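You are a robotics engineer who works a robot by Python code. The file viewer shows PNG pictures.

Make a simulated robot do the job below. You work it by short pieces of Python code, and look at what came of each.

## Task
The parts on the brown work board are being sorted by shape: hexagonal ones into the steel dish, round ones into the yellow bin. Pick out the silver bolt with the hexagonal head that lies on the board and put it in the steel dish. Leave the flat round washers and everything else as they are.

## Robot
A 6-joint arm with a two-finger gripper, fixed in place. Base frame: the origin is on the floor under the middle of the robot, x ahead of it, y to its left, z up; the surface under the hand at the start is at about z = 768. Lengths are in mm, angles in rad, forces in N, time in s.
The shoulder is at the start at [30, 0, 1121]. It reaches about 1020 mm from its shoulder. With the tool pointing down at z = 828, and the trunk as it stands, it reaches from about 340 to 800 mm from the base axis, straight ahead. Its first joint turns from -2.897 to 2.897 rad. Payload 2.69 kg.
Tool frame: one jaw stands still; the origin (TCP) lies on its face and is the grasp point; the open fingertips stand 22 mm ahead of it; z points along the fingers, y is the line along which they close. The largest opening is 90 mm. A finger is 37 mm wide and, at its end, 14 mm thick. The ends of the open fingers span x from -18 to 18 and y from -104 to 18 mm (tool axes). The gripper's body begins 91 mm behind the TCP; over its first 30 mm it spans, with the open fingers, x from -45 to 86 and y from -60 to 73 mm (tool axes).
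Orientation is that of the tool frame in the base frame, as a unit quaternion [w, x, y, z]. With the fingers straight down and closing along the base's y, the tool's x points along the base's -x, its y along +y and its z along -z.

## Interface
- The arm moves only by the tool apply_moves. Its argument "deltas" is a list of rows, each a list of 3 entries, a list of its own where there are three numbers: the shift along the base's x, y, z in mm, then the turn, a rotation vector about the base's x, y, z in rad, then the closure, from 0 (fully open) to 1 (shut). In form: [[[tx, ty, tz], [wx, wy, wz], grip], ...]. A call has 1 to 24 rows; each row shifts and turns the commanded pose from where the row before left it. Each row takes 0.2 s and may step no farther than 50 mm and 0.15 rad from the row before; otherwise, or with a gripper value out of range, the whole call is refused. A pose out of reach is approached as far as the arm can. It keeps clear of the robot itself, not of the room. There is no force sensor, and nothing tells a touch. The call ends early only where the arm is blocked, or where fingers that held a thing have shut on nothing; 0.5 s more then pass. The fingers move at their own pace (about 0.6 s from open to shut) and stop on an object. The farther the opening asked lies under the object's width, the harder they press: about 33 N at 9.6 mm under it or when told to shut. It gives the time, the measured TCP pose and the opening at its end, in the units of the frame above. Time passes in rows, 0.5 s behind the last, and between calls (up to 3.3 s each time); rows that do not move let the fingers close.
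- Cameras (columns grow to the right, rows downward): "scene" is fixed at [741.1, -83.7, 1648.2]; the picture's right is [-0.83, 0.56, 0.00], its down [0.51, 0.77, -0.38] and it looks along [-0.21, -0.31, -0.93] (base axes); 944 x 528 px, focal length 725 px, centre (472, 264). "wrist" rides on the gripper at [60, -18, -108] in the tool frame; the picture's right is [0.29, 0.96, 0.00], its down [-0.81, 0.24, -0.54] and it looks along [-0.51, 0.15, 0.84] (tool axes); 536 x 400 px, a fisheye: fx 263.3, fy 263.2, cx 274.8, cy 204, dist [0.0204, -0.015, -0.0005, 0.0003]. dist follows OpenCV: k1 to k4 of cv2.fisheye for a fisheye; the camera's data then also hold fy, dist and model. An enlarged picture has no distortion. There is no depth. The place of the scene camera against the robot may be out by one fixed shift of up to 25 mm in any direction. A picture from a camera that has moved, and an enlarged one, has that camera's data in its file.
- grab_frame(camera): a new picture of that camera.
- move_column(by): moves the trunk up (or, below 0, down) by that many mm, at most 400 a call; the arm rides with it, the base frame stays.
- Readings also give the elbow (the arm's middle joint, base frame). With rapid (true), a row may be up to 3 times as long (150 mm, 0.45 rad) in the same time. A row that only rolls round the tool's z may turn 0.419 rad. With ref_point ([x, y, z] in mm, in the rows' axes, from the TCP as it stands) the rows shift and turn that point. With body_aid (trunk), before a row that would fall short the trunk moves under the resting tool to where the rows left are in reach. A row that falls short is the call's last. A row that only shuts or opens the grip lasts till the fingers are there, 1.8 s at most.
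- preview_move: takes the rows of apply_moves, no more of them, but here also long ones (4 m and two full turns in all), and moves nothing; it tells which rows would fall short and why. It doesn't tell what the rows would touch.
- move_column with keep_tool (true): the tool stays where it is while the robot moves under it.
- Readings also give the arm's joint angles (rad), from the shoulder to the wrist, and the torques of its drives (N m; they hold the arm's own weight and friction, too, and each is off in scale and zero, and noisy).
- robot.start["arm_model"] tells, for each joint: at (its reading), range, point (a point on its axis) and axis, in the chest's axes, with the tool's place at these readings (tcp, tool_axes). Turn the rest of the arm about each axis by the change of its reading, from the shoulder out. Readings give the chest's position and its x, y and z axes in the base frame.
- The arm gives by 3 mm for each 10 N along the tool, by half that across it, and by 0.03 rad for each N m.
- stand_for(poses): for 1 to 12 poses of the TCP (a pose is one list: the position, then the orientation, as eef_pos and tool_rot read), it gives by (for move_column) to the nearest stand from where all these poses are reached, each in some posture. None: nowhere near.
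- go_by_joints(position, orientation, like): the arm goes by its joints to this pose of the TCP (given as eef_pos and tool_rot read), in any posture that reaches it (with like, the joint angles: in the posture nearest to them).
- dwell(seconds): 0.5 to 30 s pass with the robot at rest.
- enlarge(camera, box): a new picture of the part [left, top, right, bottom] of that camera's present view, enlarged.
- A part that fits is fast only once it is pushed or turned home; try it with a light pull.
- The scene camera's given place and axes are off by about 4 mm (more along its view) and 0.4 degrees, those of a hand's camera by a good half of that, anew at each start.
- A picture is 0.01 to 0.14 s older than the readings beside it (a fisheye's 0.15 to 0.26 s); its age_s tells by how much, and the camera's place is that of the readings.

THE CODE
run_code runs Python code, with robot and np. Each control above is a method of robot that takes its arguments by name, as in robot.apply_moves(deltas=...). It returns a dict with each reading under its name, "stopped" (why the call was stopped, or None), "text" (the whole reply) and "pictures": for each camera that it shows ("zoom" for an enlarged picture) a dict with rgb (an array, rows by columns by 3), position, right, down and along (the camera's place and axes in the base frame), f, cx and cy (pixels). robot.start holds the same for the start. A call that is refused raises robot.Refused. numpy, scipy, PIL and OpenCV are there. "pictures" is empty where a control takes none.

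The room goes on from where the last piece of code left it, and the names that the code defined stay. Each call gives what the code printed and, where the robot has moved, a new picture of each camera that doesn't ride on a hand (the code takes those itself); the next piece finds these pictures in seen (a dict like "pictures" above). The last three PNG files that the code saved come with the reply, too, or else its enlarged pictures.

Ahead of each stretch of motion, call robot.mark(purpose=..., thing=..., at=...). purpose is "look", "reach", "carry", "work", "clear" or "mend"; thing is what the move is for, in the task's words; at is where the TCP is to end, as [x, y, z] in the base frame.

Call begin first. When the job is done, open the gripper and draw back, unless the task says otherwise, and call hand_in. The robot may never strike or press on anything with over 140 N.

Request:
begin()

```text
The code runs in /workdir/runs/start0.
t: 0.0
eef_pos: [269.9, -326.0, 1044.9]
tool_rot: [-0.001, 0.001, 1.0, 0.0]
gripper_width: 90.0
joint angles: [0.935, 0.162, 0.0, 2.169, -0.003, 0.81, -0.934]
joint torques: [-0.48, -15.51, -0.63, -8.9, -0.01, -0.06, -0.02]
elbow: [91.2, -86.8, 1516.6]
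trunk travel left (down, up): [-190.0, 350.0]
chest position: [1.4, -0.5, 1120.9]
chest axes: [[1.0, 0.0, -0.0014], [0.0, 1.0, 0.0014], [0.0014, -0.0014, 1.0]]
at 0 s; pictures: scene
```

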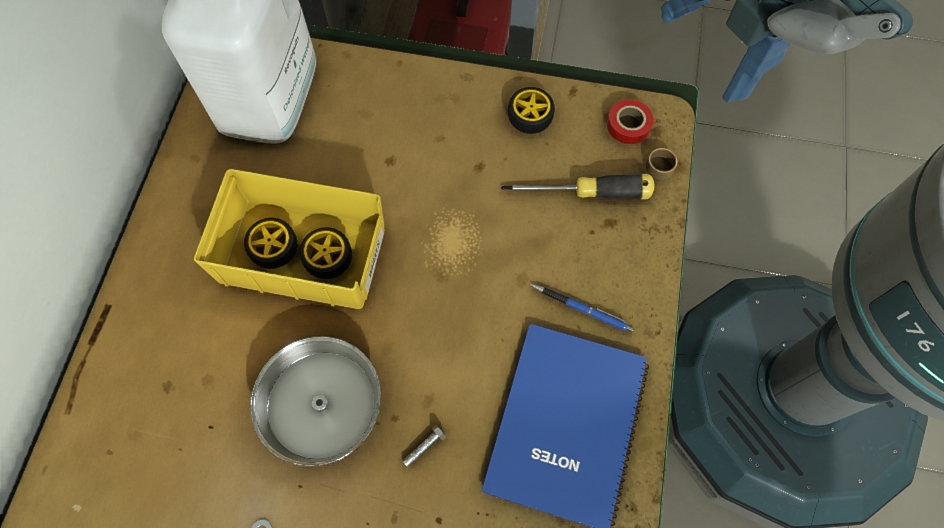

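```python
print(robot.start.keys())
print(robot.start['text'])
print(robot.start['arm_model'])
from PIL import Image
p=robot.start['pictures']['scene']
print({k:v for k,v in p.items() if k!='rgb'})
z1=robot.enlarge(camera='scene',box=[380,405,470,485])['pictures']['zoom']
z2=robot.enlarge(camera='scene',box=[230,320,400,480])['pictures']['zoom']
z3=robot.enlarge(camera='scene',box=[200,460,330,528])['pictures']['zoom']
for z in (z1,z2,z3): print(z['rgb'].shape,{k:v for k,v in z.items() if k!='rgb'})
```

```text
dict_keys(['stopped', 'text', 't', 'eef_pos', 'tool_rot', 'gripper_width', 'joint angles', 'joint torques', 'elbow', 'trunk travel left (down, up)', 'chest position', 'chest axes', 'pictures', 'arm_model'])
t: 0.0
eef_pos: [269.9, -326.0, 1044.9]
tool_rot: [-0.001, 0.001, 1.0, 0.0]
gripper_width: 90.0
joint angles: [0.935, 0.162, 0.0, 2.169, -0.003, 0.81, -0.934]
joint torques: [-0.48, -15.51, -0.63, -8.9, -0.01, -0.06, -0.02]
elbow: [91.2, -86.8, 1516.6]
trunk travel left (down, up): [-190.0, 350.0]
chest position: [1.4, -0.5, 1120.9]
chest axes: [[1.0, 0.0, -0.0014], [0.0, 1.0, 0.0014], [0.0014, -0.0014, 1.0]]
{'at': [0.93619, 0.16162, 0.0, 2.16979, -0.00262, 0.80931, -0.93393], 'range': [[-2.86234, 2.86234], [-1.46608, 2.05949], [0.0, 0.0], [0.03491, 2.56563], [-2.86234, 2.86234], [-2.00713, 2.00713], [-3.00197, 3.00197]], 'point': [[28.6, 1.4, -172.4], [28.4, 1.6, 0.7], [39.8, -14.0, 120.8], [89.7, -81.8, 394.9], [157.3, -173.7, 341.1], [266.9, -322.5, 166.0], [266.9, -322.7, 96.0]], 'axis': [[0.0014, -0.0014, -1.0], [0.8053, 0.5928, 0.0003], [0.0, 0.0, 0.0], [0.8053, 0.5928, 0.0003], [0.4304, -0.5844, -0.688], [0.8043, 0.5943, -0.0016], [0.0004, -0.0032, -1.0]], 'slides': [False, False, False, False, False, False, False], 'tcp': [267.0, -323.3, -72.0], 'tool_axes':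 [[-1.0, 0.0006, -0.0004], [0.0006, 1.0, -0.0032], [0.0004, -0.0032, -1.0]]}
{'position': array([ 741.1,  -83.7, 1648.2]), 'right': array([-0.8314,  0.5557,  0.    ]), 'down': array([ 0.5144,  0.7694, -0.3787]), 'along': array([-0.2105, -0.3148, -0.9255]), 'f': 725.3, 'cx': 472.0, 'cy': 264.0, 'age_s': 0.089}
(528, 944, 3) {'position': array([ 741.1,  -83.7, 1648.2]), 'right': array([-0.8314,  0.5557,  0.    ]), 'down': array([ 0.5144,  0.7694, -0.3787]), 'along': array([-0.2105, -0.3148, -0.9255]), 'f': 4787.2, 'cx': 782.2, 'cy': -930.6, 'age_s': 0.089}
(528, 944, 3) {'position': array([ 741.1,  -83.7, 1648.2]), 'right': array([-0.8314,  0.5557,  0.    ]), 'down': array([ 0.5144,  0.7694, -0.3787]), 'along': array([-0.2105, -0.3148, -0.9255]), 'f': 2393.6, 'cx': 990.1, 'cy': -184.8, 'age_s': 0.089}
(528, 944, 3) {'position': array([ 741.1,  -83.7, 1648.2]), 'right': array([-0.8314,  0.5557,  0.    ]), 'down': array([ 0.5144,  0.7694, -0.3787]), 'along': array([-0.2105, -0.3148, -0.9255]), 'f': 5267.0, 'cx': 1975.1, 'cy': -1389.0, 'age_s': 0.089}
at 0 s; pictures: 002_zoom.png, 003_zoom.png, 004_zoom.png
```

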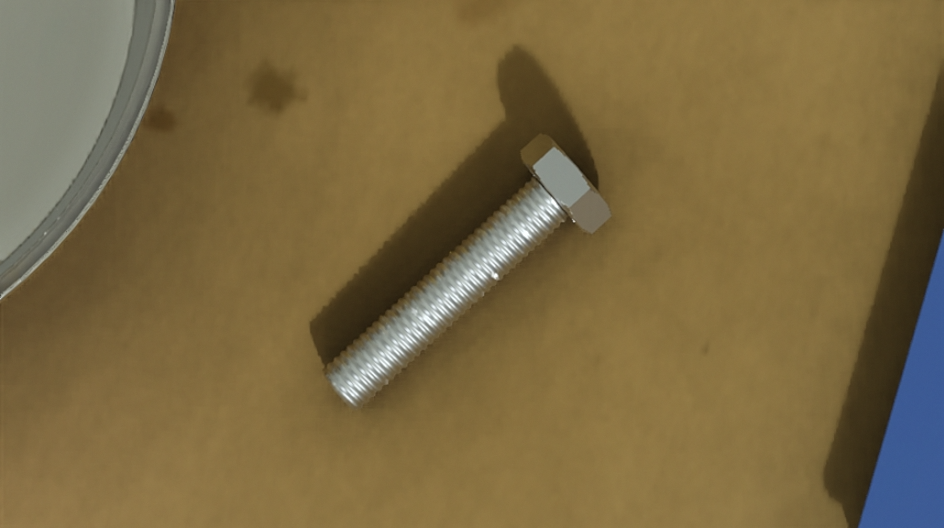

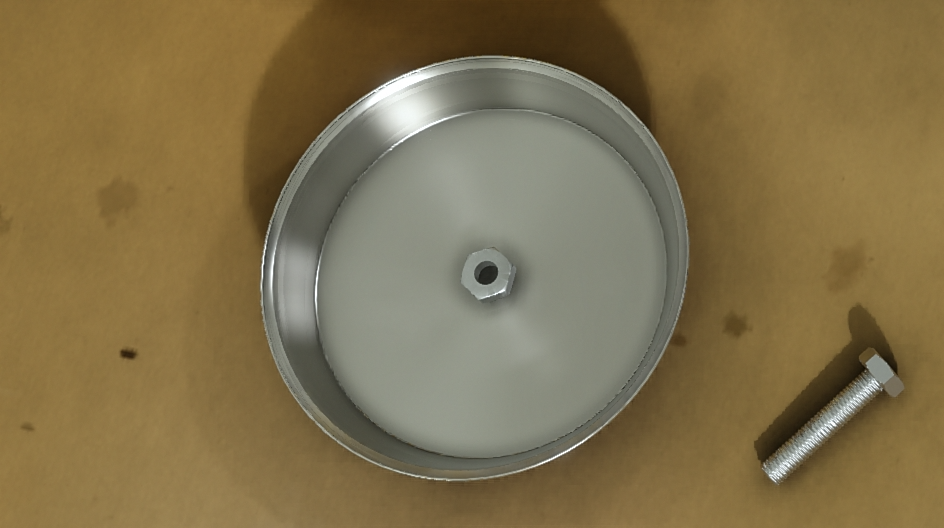

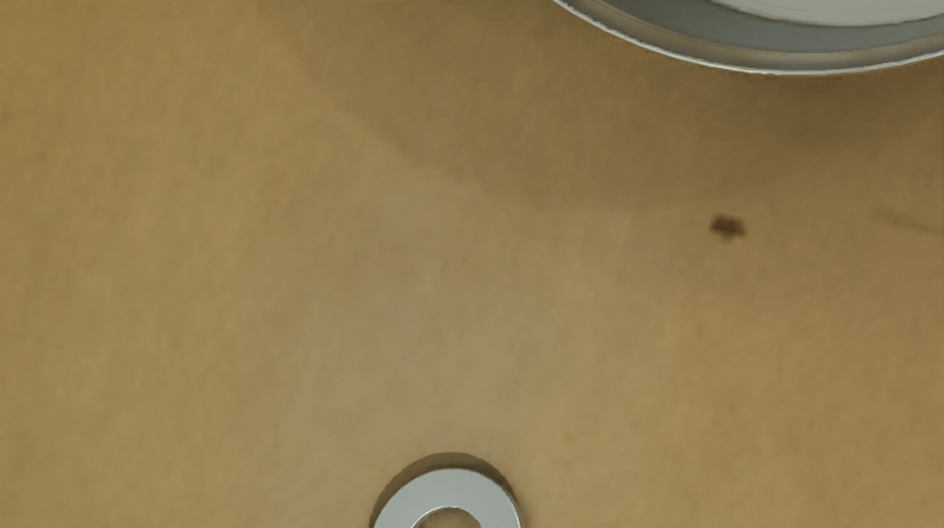

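```python
import cv2
from scipy.spatial.transform import Rotation as Rot
def ray(p,u,v):
    if 'dist' in p and p.get('dist') is not None:
        K=np.array([[p['f'],0,p['cx']],[0,p.get('fy',p['f']),p['cy']],[0,0,1.]])
        x,y=cv2.fisheye.undistortPoints(np.array([[[u,v]]],float),K,np.array(p['dist'],float))[0,0]
    else:
        x,y=(u-p['cx'])/p['f'],(v-p['cy'])/p['f']
    d=np.array(p['along'])+x*np.array(p['right'])+y*np.array(p['down'])
    return np.array(p['position'],float),d/np.linalg.norm(d)
def hit(p,u,v,z):
    o,d=ray(p,u,v); return o+d*(z-o[2])/d[2]
np.set_printoptions(precision=2,suppress=True)
for n,(u,v,h) in dict(head=(567,184,777),neck=(552,200,776),tip=(342,391,773),h1=(535,138,777),h2=(603,226,777),s1=(326,374,773),s2=(357,408,773)).items(): print(n,hit(z1,u,v,h))
for n,(u,v,h) in dict(nut=(487,273,778),rimL=(262,285,800),rimR=(689,250,800),rimT=(490,56,800),rimB=(455,481,800),fL=(317,295,770),fR=(667,275,770)).items(): print(n,hit(z2,u,v,h))
for n,(u,v) in dict(corner=(694,100),e=(660,527),nb=(484,489),nb2=(530,325),jug=(250,130),bin=(360,305)).items(): print(n,hit(p,u,v,768))
w=robot.grab_frame(camera='wrist')['pictures']['wrist']
print({k:v for k,v in w.items() if k!='rgb'})
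Image.fromarray(w['rgb']).resize((1072,800),Image.LANCZOS).save('w0.png')
z4=robot.enlarge(camera='scene',box=[640,0,880,130])['pictures']['zoom']
Image.fromarray(z4['rgb']).save('z4.png')
```

```text
head [ 695.24 -221.76  777.  ]
neck [ 698.96 -221.04  776.  ]
tip [ 747.86 -214.12  773.  ]
h1 [ 695.61 -231.84  777.  ]
h2 [ 693.9  -211.95  777.  ]
s1 [ 748.68 -218.19  773.  ]
s2 [ 747.19 -210.15  773.  ]
nut [ 795.72 -331.74  778.  ]
rimL [ 862.72 -366.05  800.  ]
rimR [ 730.46 -292.65  800.  ]
rimT [ 754.26 -394.87  800.  ]
rimB [ 838.56 -268.85  800.  ]
fL [ 851.96 -361.56  770.  ]
fR [ 741.58 -296.61  770.  ]
corner [ 131.9  -417.69  768.  ]
e [542.77   5.93 768.  ]
nb [ 686.51 -140.18  768.  ]
nb2 [ 526.21 -272.78  768.  ]
jug [ 688.57 -728.81  768.  ]
bin [ 691.8  -415.66  768.  ]
{'position': array([ 209.9, -344. , 1153.5]), 'right': array([-0.29,  0.96,  0.  ]), 'down': array([0.81, 0.24, 0.53]), 'along': array([ 0.51,  0.15, -0.85]), 'f': 263.3, 'cx': 274.8, 'cy': 204.0, 'fy': 263.2, 'dist': array([ 0.02, -0.01, -0.  ,  0.  ]), 'model': 'fisheye', 'age_s': 0.196}
at 0 s; pictures: w0.png, z4.png
```

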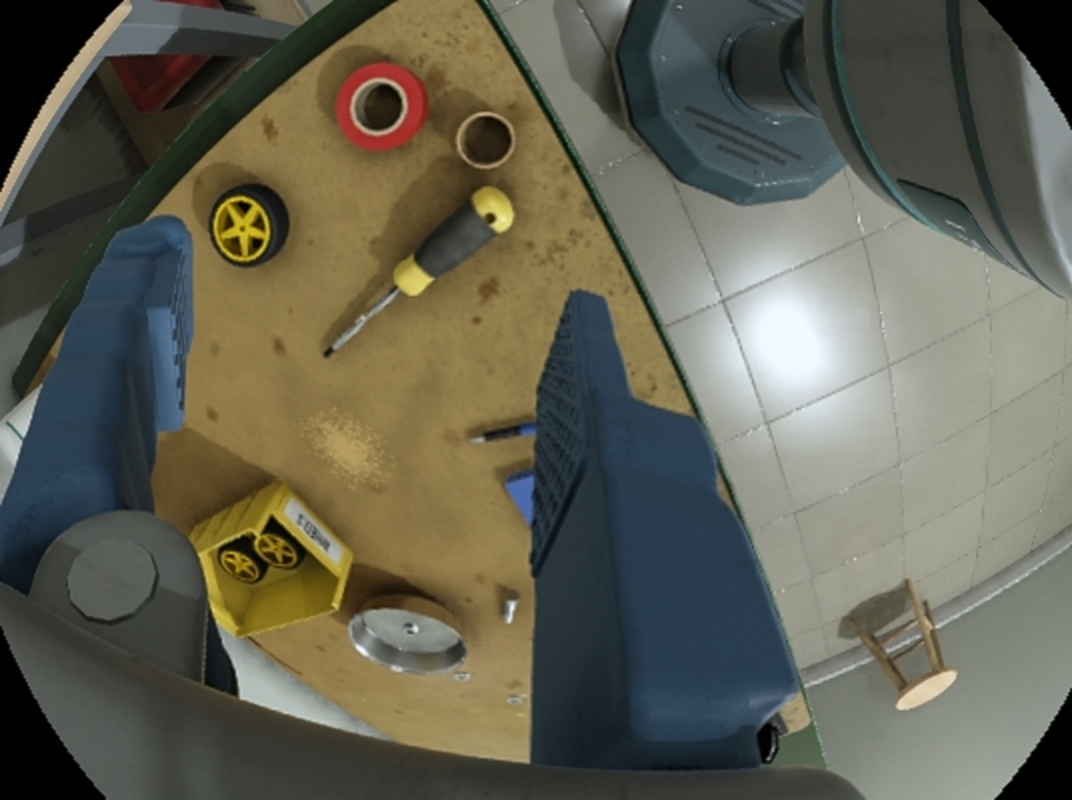

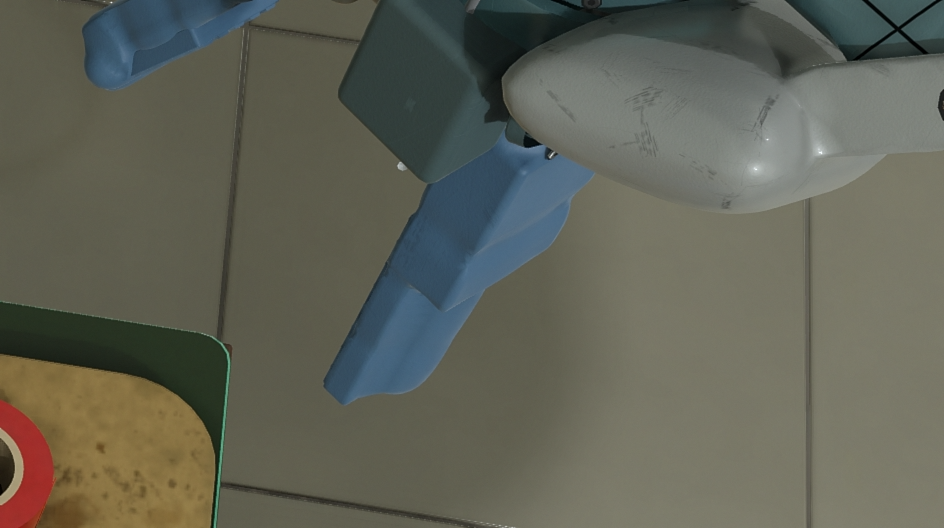

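```python
wz1=robot.enlarge(camera='wrist',box=[160,280,290,380])['pictures']['zoom']
wz2=robot.enlarge(camera='wrist',box=[80,20,280,190])['pictures']['zoom']
sz=robot.enlarge(camera='scene',box=[470,70,700,210])['pictures']['zoom']
for z in (wz1,wz2,sz): print(z['rgb'].shape,{k:v for k,v in z.items() if k!='rgb'})
```

```text
(536, 536, 3) {'position': array([ 209.9, -344. , 1153.5]), 'right': array([-0.29,  0.96,  0.  ]), 'down': array([0.81, 0.24, 0.53]), 'along': array([ 0.51,  0.15, -0.85]), 'f': 861.5, 'cx': 477.4, 'cy': -226.5, 'age_s': 0.196}
(536, 536, 3) {'position': array([ 209.9, -344. , 1153.5]), 'right': array([-0.29,  0.96,  0.  ]), 'down': array([0.81, 0.24, 0.53]), 'along': array([ 0.51,  0.15, -0.85]), 'f': 451.1, 'cx': 525.2, 'cy': 527.9, 'age_s': 0.196}
(528, 944, 3) {'position': array([ 741.1,  -83.7, 1648.2]), 'right': array([-0.83,  0.56,  0.  ]), 'down': array([ 0.51,  0.77, -0.38]), 'along': array([-0.21, -0.31, -0.93]), 'f': 2735.5, 'cx': 45.8, 'cy': 731.7, 'age_s': 0.089}
at 0 s; pictures: 007_zoom.png, 008_zoom.png, 009_zoom.png
```

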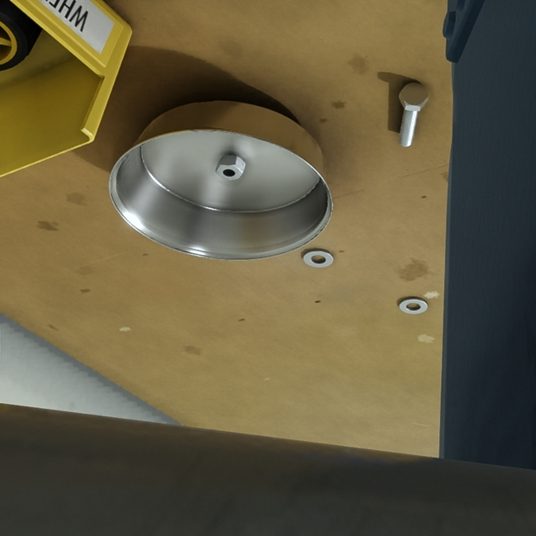

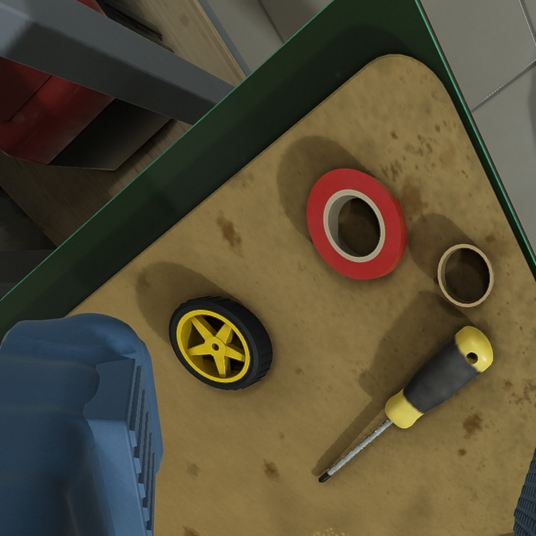

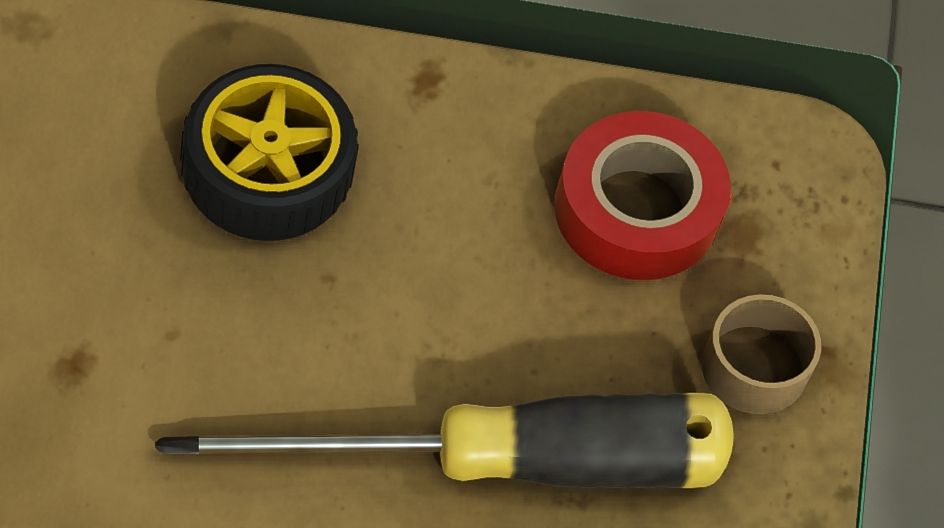

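```python
def tri(rs):
    A=np.zeros((3,3));b=np.zeros(3)
    for o,d in rs:
        M=np.eye(3)-np.outer(d,d);A+=M;b+=M@o
    X=np.linalg.solve(A,b)
    return X,[ (np.eye(3)-np.outer(d,d))@(X-o) for o,d in rs]
M={'wheel':((sz,270.5,136),(wz2,215,346.5)),
'tape':((sz,647,181),(wz2,354,226)),
'tube':((sz,767,341),(wz2,465.5,275)),
'sdtip':((sz,155,445),(wz2,320,481)),
'sdhole':((sz,699,427),(wz2,471.5,357)),
'stain1':((sz,428,80),(wz2,229,232)),
'stain2':((sz,74,366),(wz2,271,468)),
'nut':((z2,486,272),(wz1,229.5,172.5)),
'spot':((z2,128,353),(wz1,146,255)),
'stain3':((z1,272,87),(wz1,338,105)),
'tip':((z1,342,391),(wz1,406,143)),
'head':((z1,567,184),(wz1,414,96)),
'wash':((z3,447,540),(wz1,318,259)),
}
for n,(a,b) in M.items():
    X,r=tri([ray(*a),ray(*b)]);print(n,X,r[0]*2, hit(*a,768),hit(*b,768))
```

```text
wheel [ 339.75 -540.23  788.31] [ -1.06 -17.29   9.45] [ 333.06 -539.66  768.  ] [ 348.2 -563.1  768. ]
tape [ 231.9  -450.15  778.23] [  2.83 -18.41   5.88] [ 226.22 -443.92  768.  ] [ 234.14 -463.43  768.  ]
tube [ 237.83 -371.93  772.7 ] [  5.71 -16.83   2.07] [ 232.86 -364.69  768.  ] [ 241.15 -380.89  768.  ]
sdtip [ 444.75 -465.42  767.41] [  1.53 -18.15   7.13] [ 445.38 -454.59  768.  ] [ 447.35 -475.51  768.  ]
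sdhole [ 289.21 -353.62  787.79] [  5.86 -17.45   2.2 ] [ 276.42 -350.56  768.  ] [ 296.85 -363.4   768.  ]
stain1 [ 263.47 -539.05  765.26] [ -0.7  -17.24   9.05] [ 267.73 -526.77  768.  ] [ 263.37 -548.62  768.  ]
stain2 [ 448.07 -512.19  761.28] [  0.27 -17.85   8.32] [ 451.51 -498.14  768.  ] [ 446.63 -519.94  768.  ]
nut [ 797.22 -340.56  785.33] [  3.33 -19.18   5.69] [ 796.47 -335.12  768.  ] [ 831.41 -350.49  768.  ]
spot [ 917.2  -386.5   787.22] [  2.24 -20.25   7.31] [ 919.23 -381.64  768.  ] [ 963.   -399.94  768.  ]
stain3 [ 732.53 -278.95  763.22] [  4.99 -19.36   3.99] [ 730.12 -267.86  768.  ] [ 731.26 -289.03  768.  ]
tip [ 750.9  -224.47  770.32] [  6.   -19.48   2.95] [ 747.9  -214.86  768.  ] [ 759.3  -233.12  768.  ]
head [ 697.88 -232.39  771.17] [  6.04 -18.99   2.69] [ 694.77 -223.19  768.  ] [ 706.72 -240.68  768.  ]
wash [ 925.43 -254.88  766.36] [  4.6  -19.63   4.53] [ 922.32 -244.35  768.  ] [ 928.9  -264.57  768.  ]
at 0 s; pictures: none, as the robot has not moved
```

```python
from scipy.optimize import least_squares
def shifted(p,s): q=dict(p); q['position']=np.array(p['position'])+s; return q
use=['wheel','tape','tube','sdtip','sdhole','stain1','stain2','nut','stain3','tip','head']
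def res(s):
    out=[]
    for n in use:
        a,b=M[n]; X,r=tri([ray(shifted(a[0],s),*a[1:]),ray(*b)]); out+=list(r[0]*2)
        if n.startswith('stain'): out.append((X[2]-768)*.5)
    return out
S=least_squares(res,[0,0,0]).x; print(S)
for n,(a,b) in M.items():
    X,r=tri([ray(shifted(a[0],S),*a[1:]),ray(*b)]);print(n,X,r[0]*2)
def proj(p,X):
    d=np.atleast_2d(X)-np.array(p['position']); c=np.stack([d@p['right'],d@p['down'],d@p['along']],1)
    if p.get('dist') is not None:
        K=np.array([[p['f'],0,p['cx']],[0,p.get('fy',p['f']),p['cy']],[0,0,1.]])
        return cv2.fisheye.distortPoints((c[:,:2]/c[:,2:])[None],K,np.array(p['dist'],float))[0]
    return c[:,:2]/c[:,2:]*p['f']+[p['cx'],p['cy']]
z2s=shifted(z2,S)
rim=[(z2s,262,285),(z2s,689,250),(z2s,490,56),(z2s,455,481),(wz1,109,185),(wz1,333,205),(wz1,240,260),(wz1,200,129)]
flo=[(z2s,317,295),(z2s,667,275),(z2s,500,109),(z2s,470,458),(wz1,240,211),(wz1,141,155)]
def circ(pts):
    f=lambda x:[np.linalg.norm(hit(*q,x[2])[:2]-x[:2])-x[3] for q in pts]
    r=least_squares(f,[800,-350,790,70]);return r.x,r.fun
print(circ(rim));print(circ(flo))
def Rtool(yaw,lean):
    R0=Rot.from_matrix(np.diag([-1,1,-1.]))
    return Rot.from_euler('z',yaw,degrees=True)*Rot.from_euler('y',-lean,degrees=True)*R0
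def Rq(q): return Rot.from_quat([q[1],q[2],q[3],q[0]])
P0=np.array(robot.start['eef_pos']);R0=Rq(robot.start['tool_rot'])
for P,y,l in [((720,-232,790),8,0),((720,-232,790),8,10),((700,-232,880),8,10),((790,-310,792),-22,10),((790,-310,792),-22,14),((790,-310,792),-22,18),((790,-310,850),-22,14)]:
    r=robot.preview_move(deltas=[[list(np.array(P)-P0),list((Rtool(y,l)*R0.inv()).as_rotvec()),0.5]])
    print(P,y,l,r['text'])
# finger outline in wrist picture
im=cv2.resize(w['rgb'],None,fx=2,fy=2,interpolation=cv2.INTER_CUBIC)
for t in [(0,0,0),(18,0,22),(-18,0,22),(18,14,22),(18,-90,22),(-18,-90,22),(18,-104,22),(18,0,0),(-18,0,0)]:
    u,v=proj(w,P0+R0.apply(t))[0]*2; cv2.circle(im,(int(u),int(v)),3,(255,0,0),-1)
Image.fromarray(im).save('a.png')
```

```text
[ -2.27 -20.59   3.19]
wheel [ 339.96 -550.01  790.98] [-0.   -0.03  0.02]
tape [ 233.01 -457.91  786.65] [-0.07  0.48 -0.15]
tube [ 239.77 -379.58  787.33] [-0.36  1.05 -0.13]
sdtip [ 443.95 -473.86  773.65] [-0.04  0.49 -0.19]
sdhole [ 289.59 -362.    800.56] [-0.16  0.47 -0.06]
stain1 [ 263.46 -549.1   767.39] [ 0.01  0.26 -0.14]
stain2 [ 447.67 -520.84  766.37] [-0.    0.25 -0.12]
nut [ 792.93 -349.96  791.82] [ 0.05 -0.27  0.08]
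spot [ 912.58 -395.48  793.51] [ 0.16 -1.44  0.52]
stain3 [ 727.93 -289.    770.32] [ 0.19 -0.73  0.15]
tip [ 745.78 -235.18  777.25] [ 0.39 -1.25  0.19]
head [ 693.02 -243.07  778.47] [ 0.28 -0.87  0.12]
wash [ 919.87 -265.12  772.69] [ 0.2  -0.87  0.2 ]
(array([ 792.77, -349.9 ,  811.46,   75.25]), array([-0.57, -0.05, -0.54,  0.19,  0.19, -0.63,  0.67,  0.75]))
(array([ 792.85, -349.74,  781.83,   63.71]), array([-0.56,  0.06, -0.58,  0.21, -0.09,  0.96]))
(720, -232, 790) 8 0 every row is in reach
(720, -232, 790) 8 10 every row is in reach
(700, -232, 880) 8 10 every row is in reach
(790, -310, 792) -22 10 every row is in reach
(790, -310, 792) -22 14 every row is in reach
(790, -310, 792) -22 18 every row is in reach
(790, -310, 850) -22 14 every row is in reach
at 0 s; pictures: scene, a.png
```

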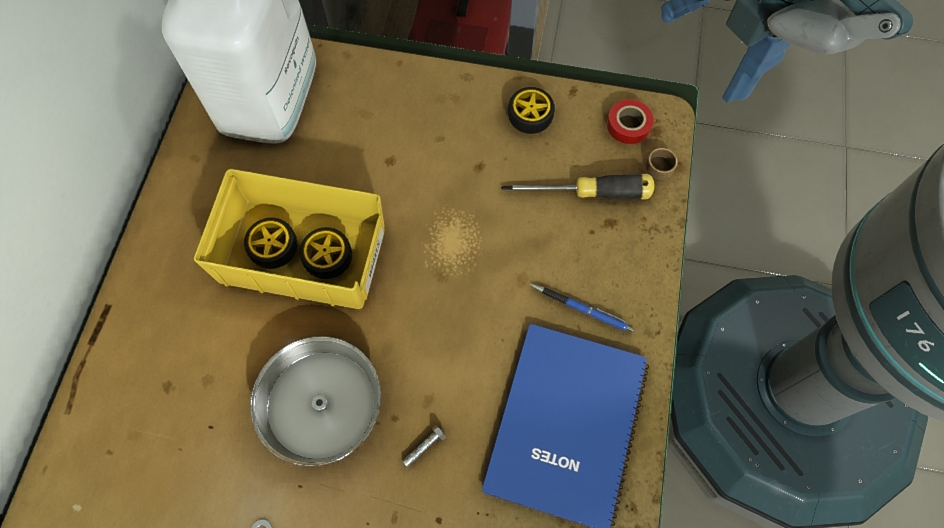

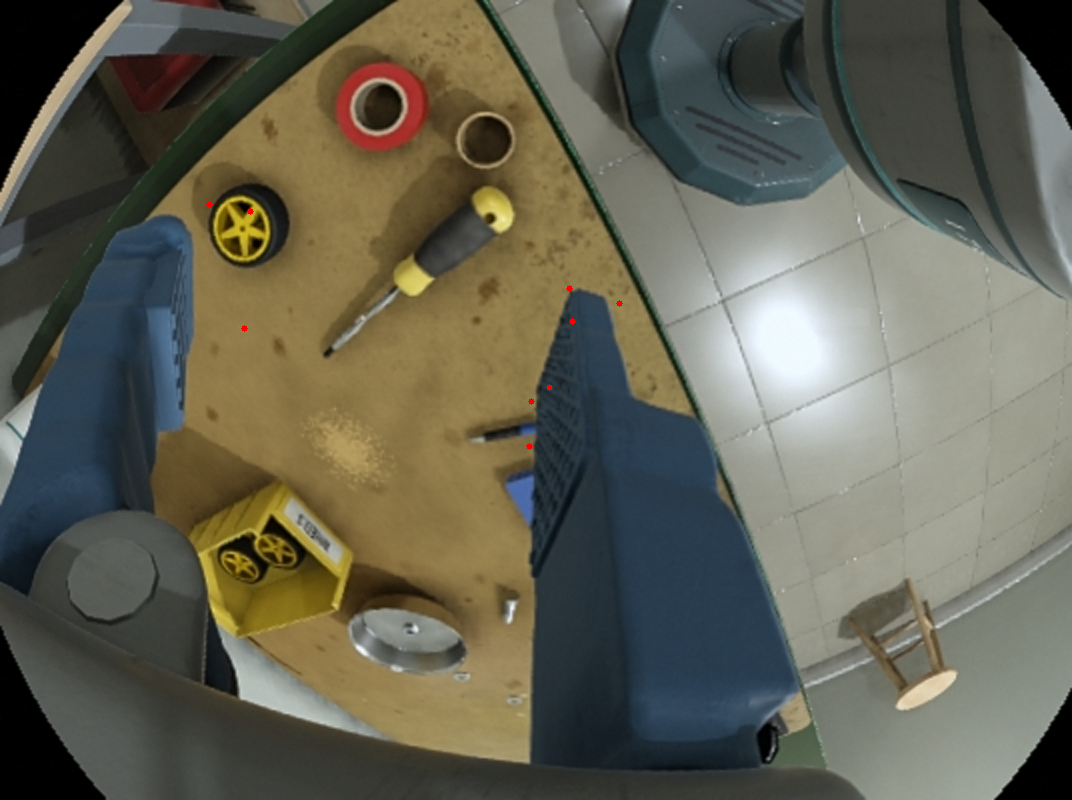

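```python
for P,y in [((790,-312,803),-15),((780,-315,803),10),((770,-322,803),35),((770,-322,850),35)]:
  for l in (0,4,8):
    r=robot.preview_move(deltas=[[list(np.array(P)-P0),list((Rtool(y,l)*R0.inv()).as_rotvec()),0.5]])
    print(P,y,l,r['text'][:250])
print(r.keys())
wz3=robot.enlarge(camera='wrist',box=[220,120,380,300])['pictures']['zoom']
wz4=robot.enlarge(camera='wrist',box=[165,285,270,345])['pictures']['zoom']
```

```text
(790, -312, 803) -15 0 would fall short: row 1 (row 1: the arm is stretched; short by 45.0 mm and 0.017 rad; no clear posture reaches the last pose from here; it does with the tool turned by [-0.14, -0.506, 0.0] rad about the base axes; with body_aid the robot looks for a 
(790, -312, 803) -15 4 would fall short: row 1 (row 1: the arm is stretched; short by 27.0 mm and 0.017 rad; no clear posture reaches the last pose from here; it does with the tool turned by [-0.14, -0.506, 0.0] rad about the base axes; with body_aid the robot looks for a 
(790, -312, 803) -15 8 would fall short: row 1 (row 1: the arm is stretched; short by 8.0 mm and 0.0 rad; no clear posture reaches the last pose from here; it does with the tool turned by [-0.14, -0.506, 0.0] rad about the base axes; with body_aid the robot looks for a pla
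(780, -315, 803) 10 0 would fall short: row 1 (row 1: the arm is stretched; short by 36.0 mm and 0.017 rad; no clear posture reaches the last pose from here; it does with the tool turned by [0.087, -0.524, 0.0] rad about the base axes; with body_aid the robot looks for a 
(780, -315, 803) 10 4 would fall short: row 1 (row 1: the arm is stretched; short by 21.0 mm and 0.0 rad; no clear posture reaches the last pose from here; it does with the tool turned by [0.087, -0.524, 0.0] rad about the base axes; with body_aid the robot looks for a pl
(780, -315, 803) 10 8 would fall short: row 1 (row 1: the arm is stretched; short by 5.0 mm and 0.0 rad; the last pose is in reach with the trunk moved by -50.0 mm; with body_aid the robot looks for a place from which the rows are in reach)
(770, -322, 803) 35 0 would fall short: row 1 (row 1: the arm is stretched; short by 28.0 mm and 0.035 rad; no clear posture reaches the last pose from here; it does with the tool turned by [-0.436, -0.297, 0.0] rad about the base axes; with body_aid the robot looks for a
(770, -322, 803) 35 4 would fall short: row 1 (row 1: the arm is stretched; short by 19.0 mm and 0.017 rad; no clear posture reaches the last pose from here; it does with the tool turned by [-0.419, -0.297, -0.035] rad about the base axes; with body_aid the robot looks fo
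(770, -322, 803) 35 8 would fall short: row 1 (row 1: the arm is stretched; short by 10.0 mm and 0.017 rad; no clear posture reaches the last pose from here; it does with the tool turned by [-0.419, -0.297, -0.07] rad about the base axes; with body_aid the robot looks for
(770, -322, 850) 35 0 would fall short: row 1 (row 1: the arm is stretched; short by 25.0 mm and 0.035 rad; no clear posture reaches the last pose from here; it does with the tool turned by [-0.436, -0.297, 0.0] rad about the base axes; with body_aid the robot looks for a
(770, -322, 850) 35 4 would fall short: row 1 (row 1: the arm is stretched; short by 16.0 mm and 0.017 rad; no clear posture reaches the last pose from here; it does with the tool turned by [-0.419, -0.297, -0.035] rad about the base axes; with body_aid the robot looks fo
(770, -322, 850) 35 8 would fall short: row 1 (row 1: the arm is stretched; short by 6.0 mm and 0.0 rad; no clear posture reaches the last pose from here; it does with the tool turned by [-0.419, -0.297, -0.07] rad about the base axes; with body_aid the robot looks for a 
dict_keys(['stopped', 'text', 'would fall short', 'pictures'])
at 0 s; pictures: scene, 030_zoom.png, 031_zoom.png
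```

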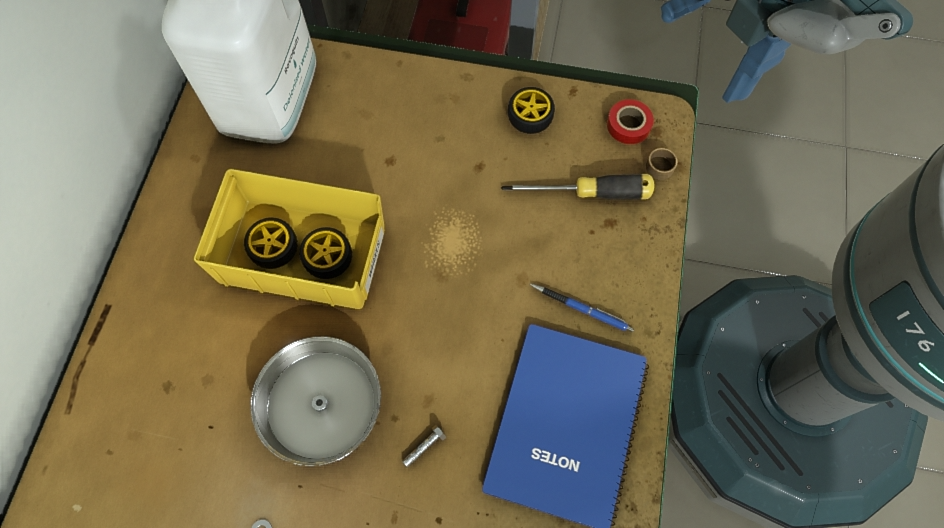

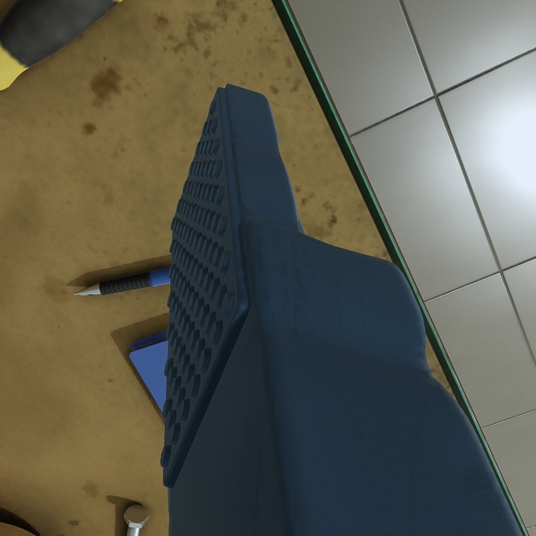

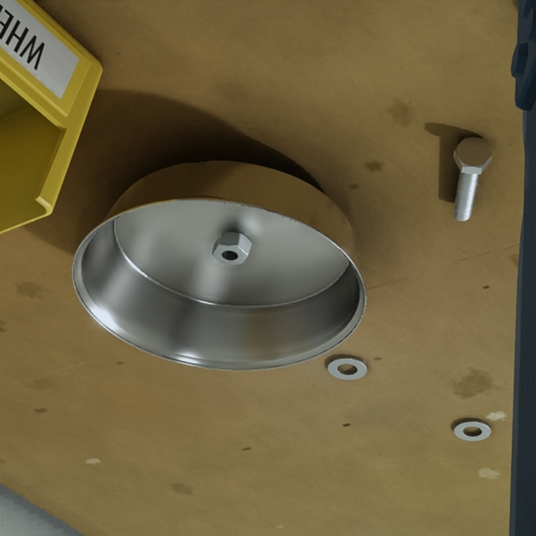

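```python
cur=dict(P=P0.copy(),R=R0,g=0.0)
def ease(n,a=0.3):
    t=(np.arange(n)+.5)/n; v=np.minimum(1,np.minimum(t,1-t)/a); s=np.cumsum(v); return s/s[-1]
def rows_for(Ps,Rs,gs):
    rows=[];P,R=cur['P'],cur['R']
    for p_,r_,g in zip(Ps,Rs,gs):
        rows.append([[float(x) for x in p_-P],[float(x) for x in (r_*R.inv()).as_rotvec()],float(g)]);P,R=p_,r_
    return rows
def line(P,R,g,n):
    P=np.array(P,float);s=ease(n);rv=(R*cur['R'].inv()).as_rotvec()
    return [cur['P']+(P-cur['P'])*k for k in s],[Rot.from_rotvec(rv*k)*cur['R'] for k in s],[g]*n
def run(Ps,Rs,gs):
    global last
    last=robot.apply_moves(deltas=rows_for(Ps,Rs,gs)); print(last['text'])
    cur.update(P=Ps[-1],R=Rs[-1],g=gs[-1]); return last
Ppre=[706,-230,860]
pl=line(Ppre,Rtool(8,7),0.62,16)
print(robot.preview_move(deltas=rows_for(*pl))['text'])
robot.mark(purpose='reach',thing='silver bolt with the hexagonal head',at=[716,-232,794])
run(*pl)
robot.dwell(seconds=0.5)
w1=robot.grab_frame(camera='wrist')['pictures']['wrist']
Image.fromarray(w1['rgb']).resize((1072,800),Image.LANCZOS).save('w1.png')
```

```text
every row is in reach
t: 4.4
eef_pos: [705.1, -229.4, 861.8]
tool_rot: [0.061, -0.07, 0.996, 0.002]
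gripper_width: 34.2
joint angles: [0.347, 1.011, 0.0, 1.23, 0.079, 0.789, -0.539]
joint torques: [-0.18, -34.38, -0.26, -8.55, -0.03, -0.23, -0.04]
elbow: [372.6, -123.4, 1301.4]
joints allow a turn about the tool's z of: [3.491, -2.443]
trunk travel left (down, up): [-190.0, 350.0]
chest position: [4.5, -1.5, 1120.7]
chest axes: [[1.0, 0.0, -0.0039], [0.0, 1.0, 0.0012], [0.0039, -0.0012, 1.0]]
at 5 s; pictures: scene, w1.png
```

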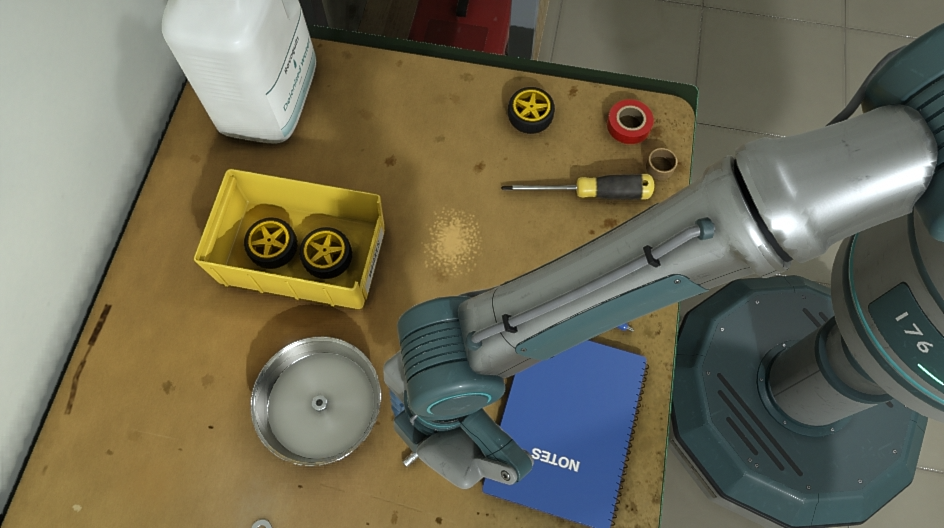

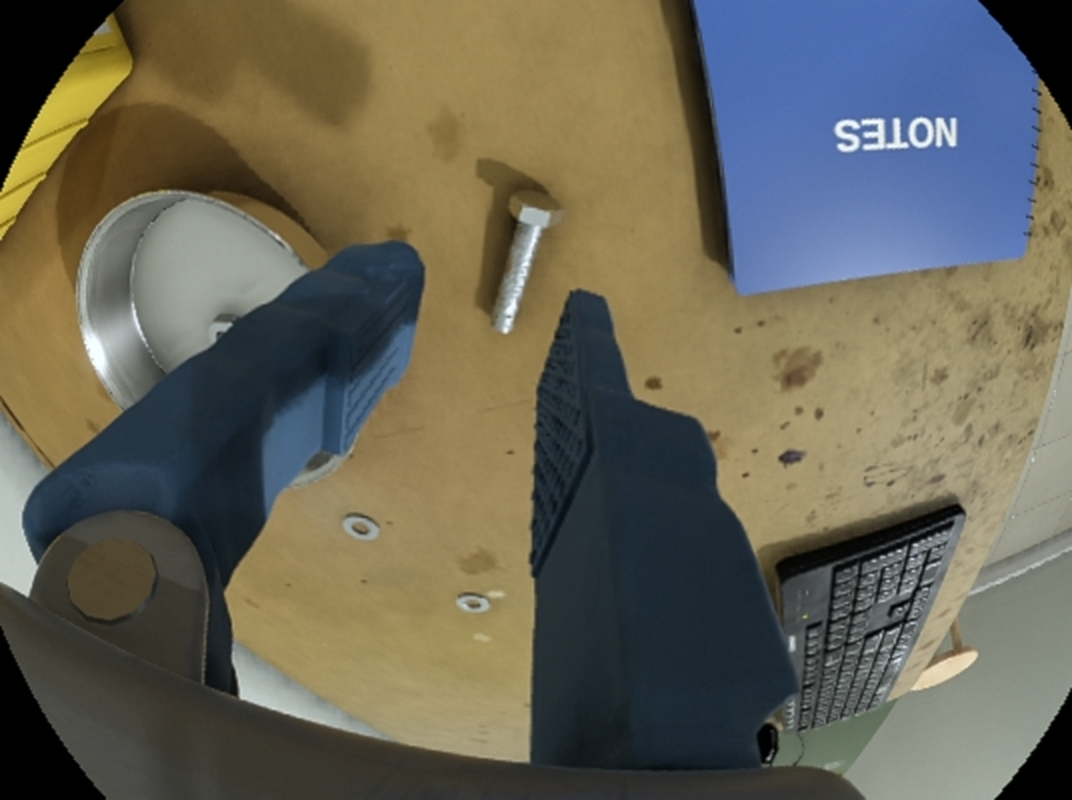

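```python
rr=robot.enlarge(camera='wrist',box=[185,50,315,180]);print(rr['text']);a1=rr['pictures']['zoom']
a2=robot.enlarge(camera='wrist',box=[120,110,240,240])['pictures']['zoom']
a3=robot.enlarge(camera='wrist',box=[25,80,185,250])['pictures']['zoom']
for n,z in (('a1',a1),('a2',a2),('a3',a3)):
    Image.fromarray(z['rgb']).resize((1072,1072),Image.LANCZOS).save(n+'.png'); print({k:v for k,v in z.items() if k!='rgb'})
```

```text
3.41 times; it has an f, cx and cy of its own
{'position': array([ 635.1, -258.7,  962.6]), 'right': array([-0.42,  0.91, -0.04]), 'down': array([0.7 , 0.34, 0.63]), 'along': array([ 0.59,  0.24, -0.78]), 'f': 897.6, 'cx': 370.2, 'cy': 617.9, 'age_s': 0.201}
{'position': array([ 635.1, -258.7,  962.6]), 'right': array([-0.42,  0.91, -0.04]), 'down': array([0.7 , 0.34, 0.63]), 'along': array([ 0.59,  0.24, -0.78]), 'f': 927.4, 'cx': 652.6, 'cy': 392.1, 'age_s': 0.201}
{'position': array([ 635.1, -258.7,  962.6]), 'right': array([-0.42,  0.91, -0.04]), 'down': array([0.7 , 0.34, 0.63]), 'along': array([ 0.59,  0.24, -0.78]), 'f': 438.0, 'cx': 692.0, 'cy': 383.1, 'age_s': 0.201}
at 5 s; pictures: a1.png, a2.png, a3.png
```

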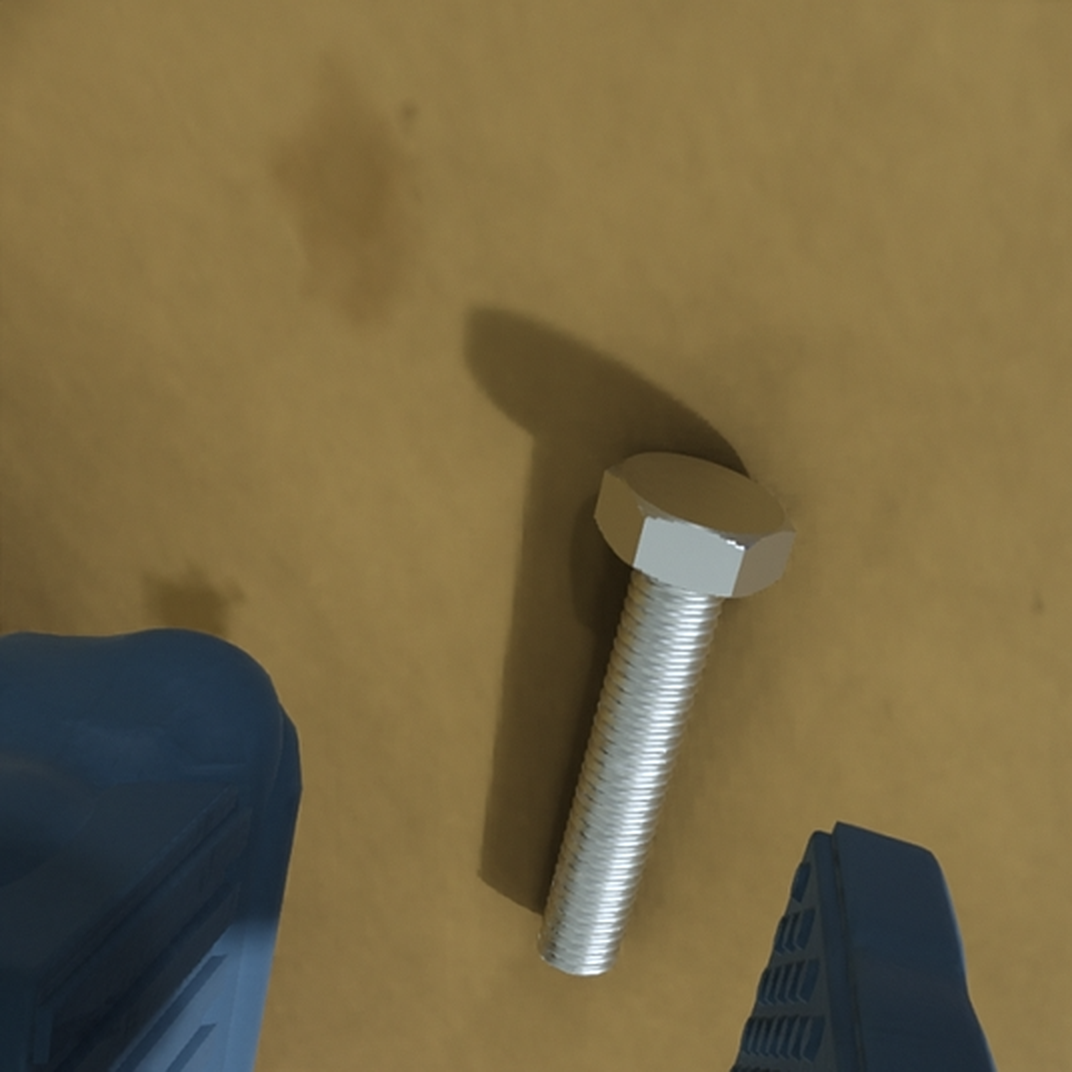

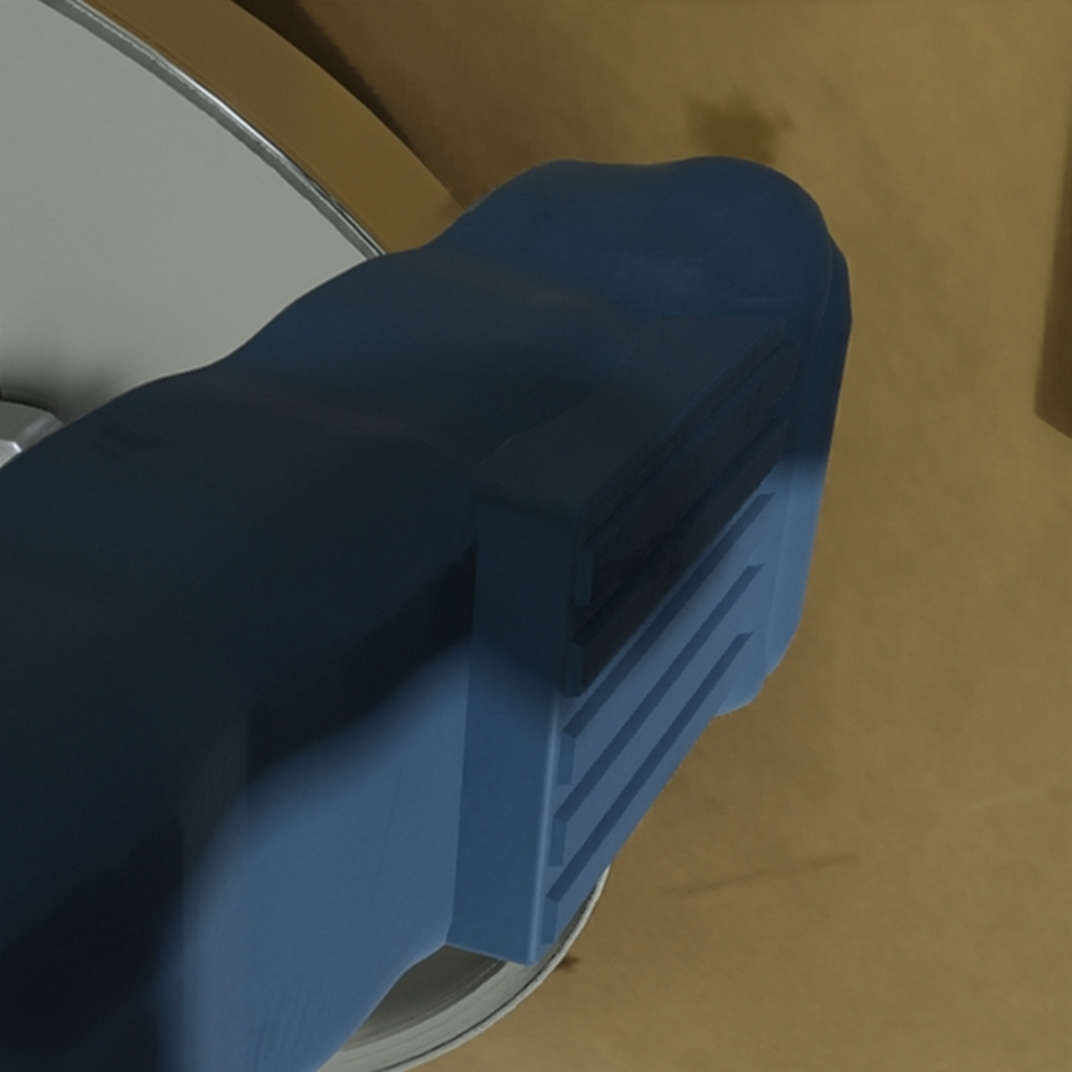

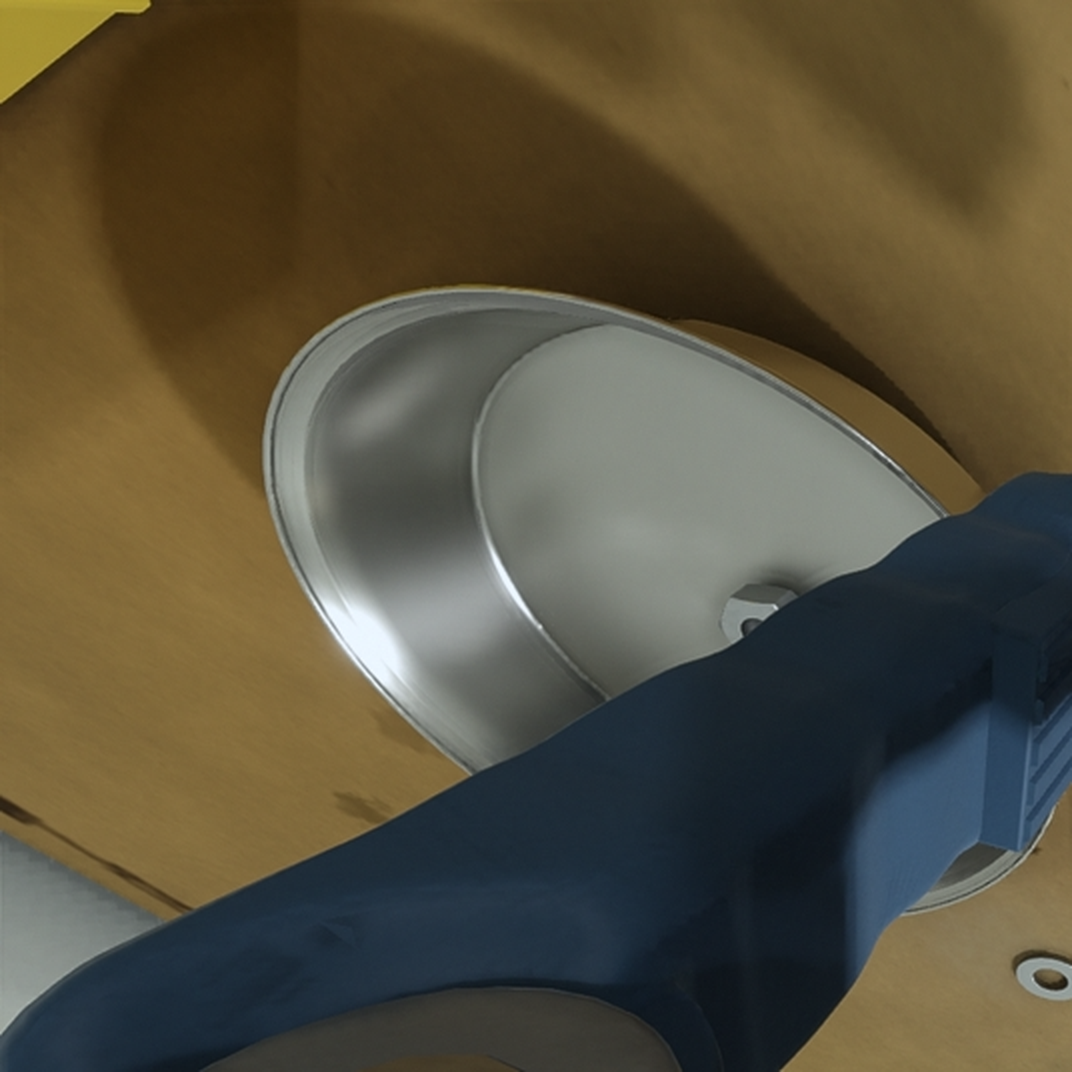

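```python
st=robot.dwell(seconds=0.5); P1=np.array(st['eef_pos']);R1=Rq(st['tool_rot']);print(P1,st['tool_rot'],st['gripper_width'])
def tray(p,u,v,P,R):
    o,d=ray(p,u,v); return R.inv().apply(o-P),R.inv().apply(d)
def sym(p,a,b,P,R,k=2):
    r1=tray(p,a[0]/k,a[1]/k,P,R);o,d=tray(p,b[0]/k,b[1]/k,P,R);m=np.array([-1,1,1])
    X,r=tri([r1,(o*m,d*m)]);return X,np.linalg.norm(r[0])
print('cam',tray(a2,0,0,P1,R1)[0])
print('padbase',sym(a2,(580,510),(535,963),P1,R1))
print('padback',sym(a2,(478,495),(450,943),P1,R1))
print('ridge tip',sym(a2,(797,343),(748,662),P1,R1))
print('ridge base',sym(a2,(593,545),(553,942),P1,R1))
print('tip',sym(a2,(851,315),(798,630),P1,R1),sym(a2,(846,262),(765,690),P1,R1))
print('fixed padbase',sym(wz3,(247,308),(167,487),P0,R0,1))
def atx(r,x): o,d=r; return o+d*(x-o[0])/d[0]
def aty(r,y): o,d=r; return o+d*(y-o[1])/d[1]
for x in (10,14,18,22,26): print(x,'pivot',atx(tray(w1,56,290,P1,R1),x),'fixtip',atx(tray(a1,838/2,822/2,P1,R1),x),atx(tray(a1,932/2,852/2,P1,R1),x),atx(tray(a1,815/2,832/2,P1,R1),x))
print('open padbase',sym(w,(172,305),(183,428),P0,R0))
z1s=shifted(z1,S)
for n,a,b in [('speck',(706,348),(1037,603)),('stain',(272,87),(192,602)),('hA',(554,147),(646,516)),('hB',(590,187),(745,547)),('hC',(568,207),(733,596)),('hD',(533,168),(634,567)),('shadowtip',(310,324),(478,876))]:
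    X,r=tri([ray(z1s,*a),ray(a1,b[0]/2,b[1]/2)]);print(n,X,r[0]*2)
c=np.hstack([cv2.resize(q['rgb'][90:350,0:260],None,fx=3,fy=3,interpolation=cv2.INTER_CUBIC) for q in (w,w1)])
Image.fromarray((255*(c/255.)**.65).astype('uint8')).save('c.png')
```

```text
[ 705.3 -229.8  862.3] [0.061, -0.07, 0.996, 0.003] 34.2
cam [  60.79  -19.07 -108.47]
padbase (array([ 14.65, -42.34, -24.52]), np.float64(0.014918869966061045))
padback (array([ 14.24, -46.99, -24.9 ]), np.float64(0.037851005924168166))
ridge tip (array([ 12.34, -39.02,   8.93]), np.float64(0.046233541025566045))
ridge base (array([ 12.88, -41.53, -24.46]), np.float64(0.026513260263344707))
tip (array([ 12.63, -36.91,  15.56]), np.float64(0.04794741059414057)) (array([ 16.99, -37.83,  13.18]), np.float64(0.31797501195803385))
fixed padbase (array([ 15.81,   1.89, -44.43]), np.float64(0.1770407061939864))
10 pivot [ 10.   -54.03 -83.09] fixtip [10.    5.44 48.81] [10.   14.42 48.14] [10.    3.08 44.32]
14 pivot [ 14.   -51.28 -85.08] fixtip [14.    3.51 36.42] [14.   11.78 35.8 ] [14.    1.34 32.29]
18 pivot [ 18.   -48.52 -87.08] fixtip [18.    1.58 24.04] [18.    9.15 23.47] [18.   -0.4  20.25]
22 pivot [ 22.   -45.77 -89.08] fixtip [22.   -0.35 11.65] [22.    6.51 11.13] [22.   -2.15  8.22]
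26 pivot [ 26.   -43.01 -91.08] fixtip [26.   -2.28 -0.74] [26.    3.87 -1.2 ] [26.   -3.89 -3.82]
open padbase (array([ 14.5 , -77.75, -30.52]), np.float64(0.009972376988351947))
speck [ 687.71 -206.51  766.72] [ 0.95 -0.82  0.04]
stain [ 727.86 -290.18  766.68] [ 0.14 -1.51  0.32]
hA [ 691.95 -249.21  784.08] [ 0.76 -1.32  0.18]
hB [ 690.43 -239.48  784.44] [ 0.73 -1.04  0.12]
hC [ 695.49 -238.63  784.1 ] [ 0.54 -0.8   0.1 ]
hD [ 697.08 -248.3   783.68] [ 0.8  -1.46  0.2 ]
shadowtip [ 744.65 -250.1   768.33] [ 0.75 -2.07  0.34]
at 5 s; pictures: scene, c.png
```

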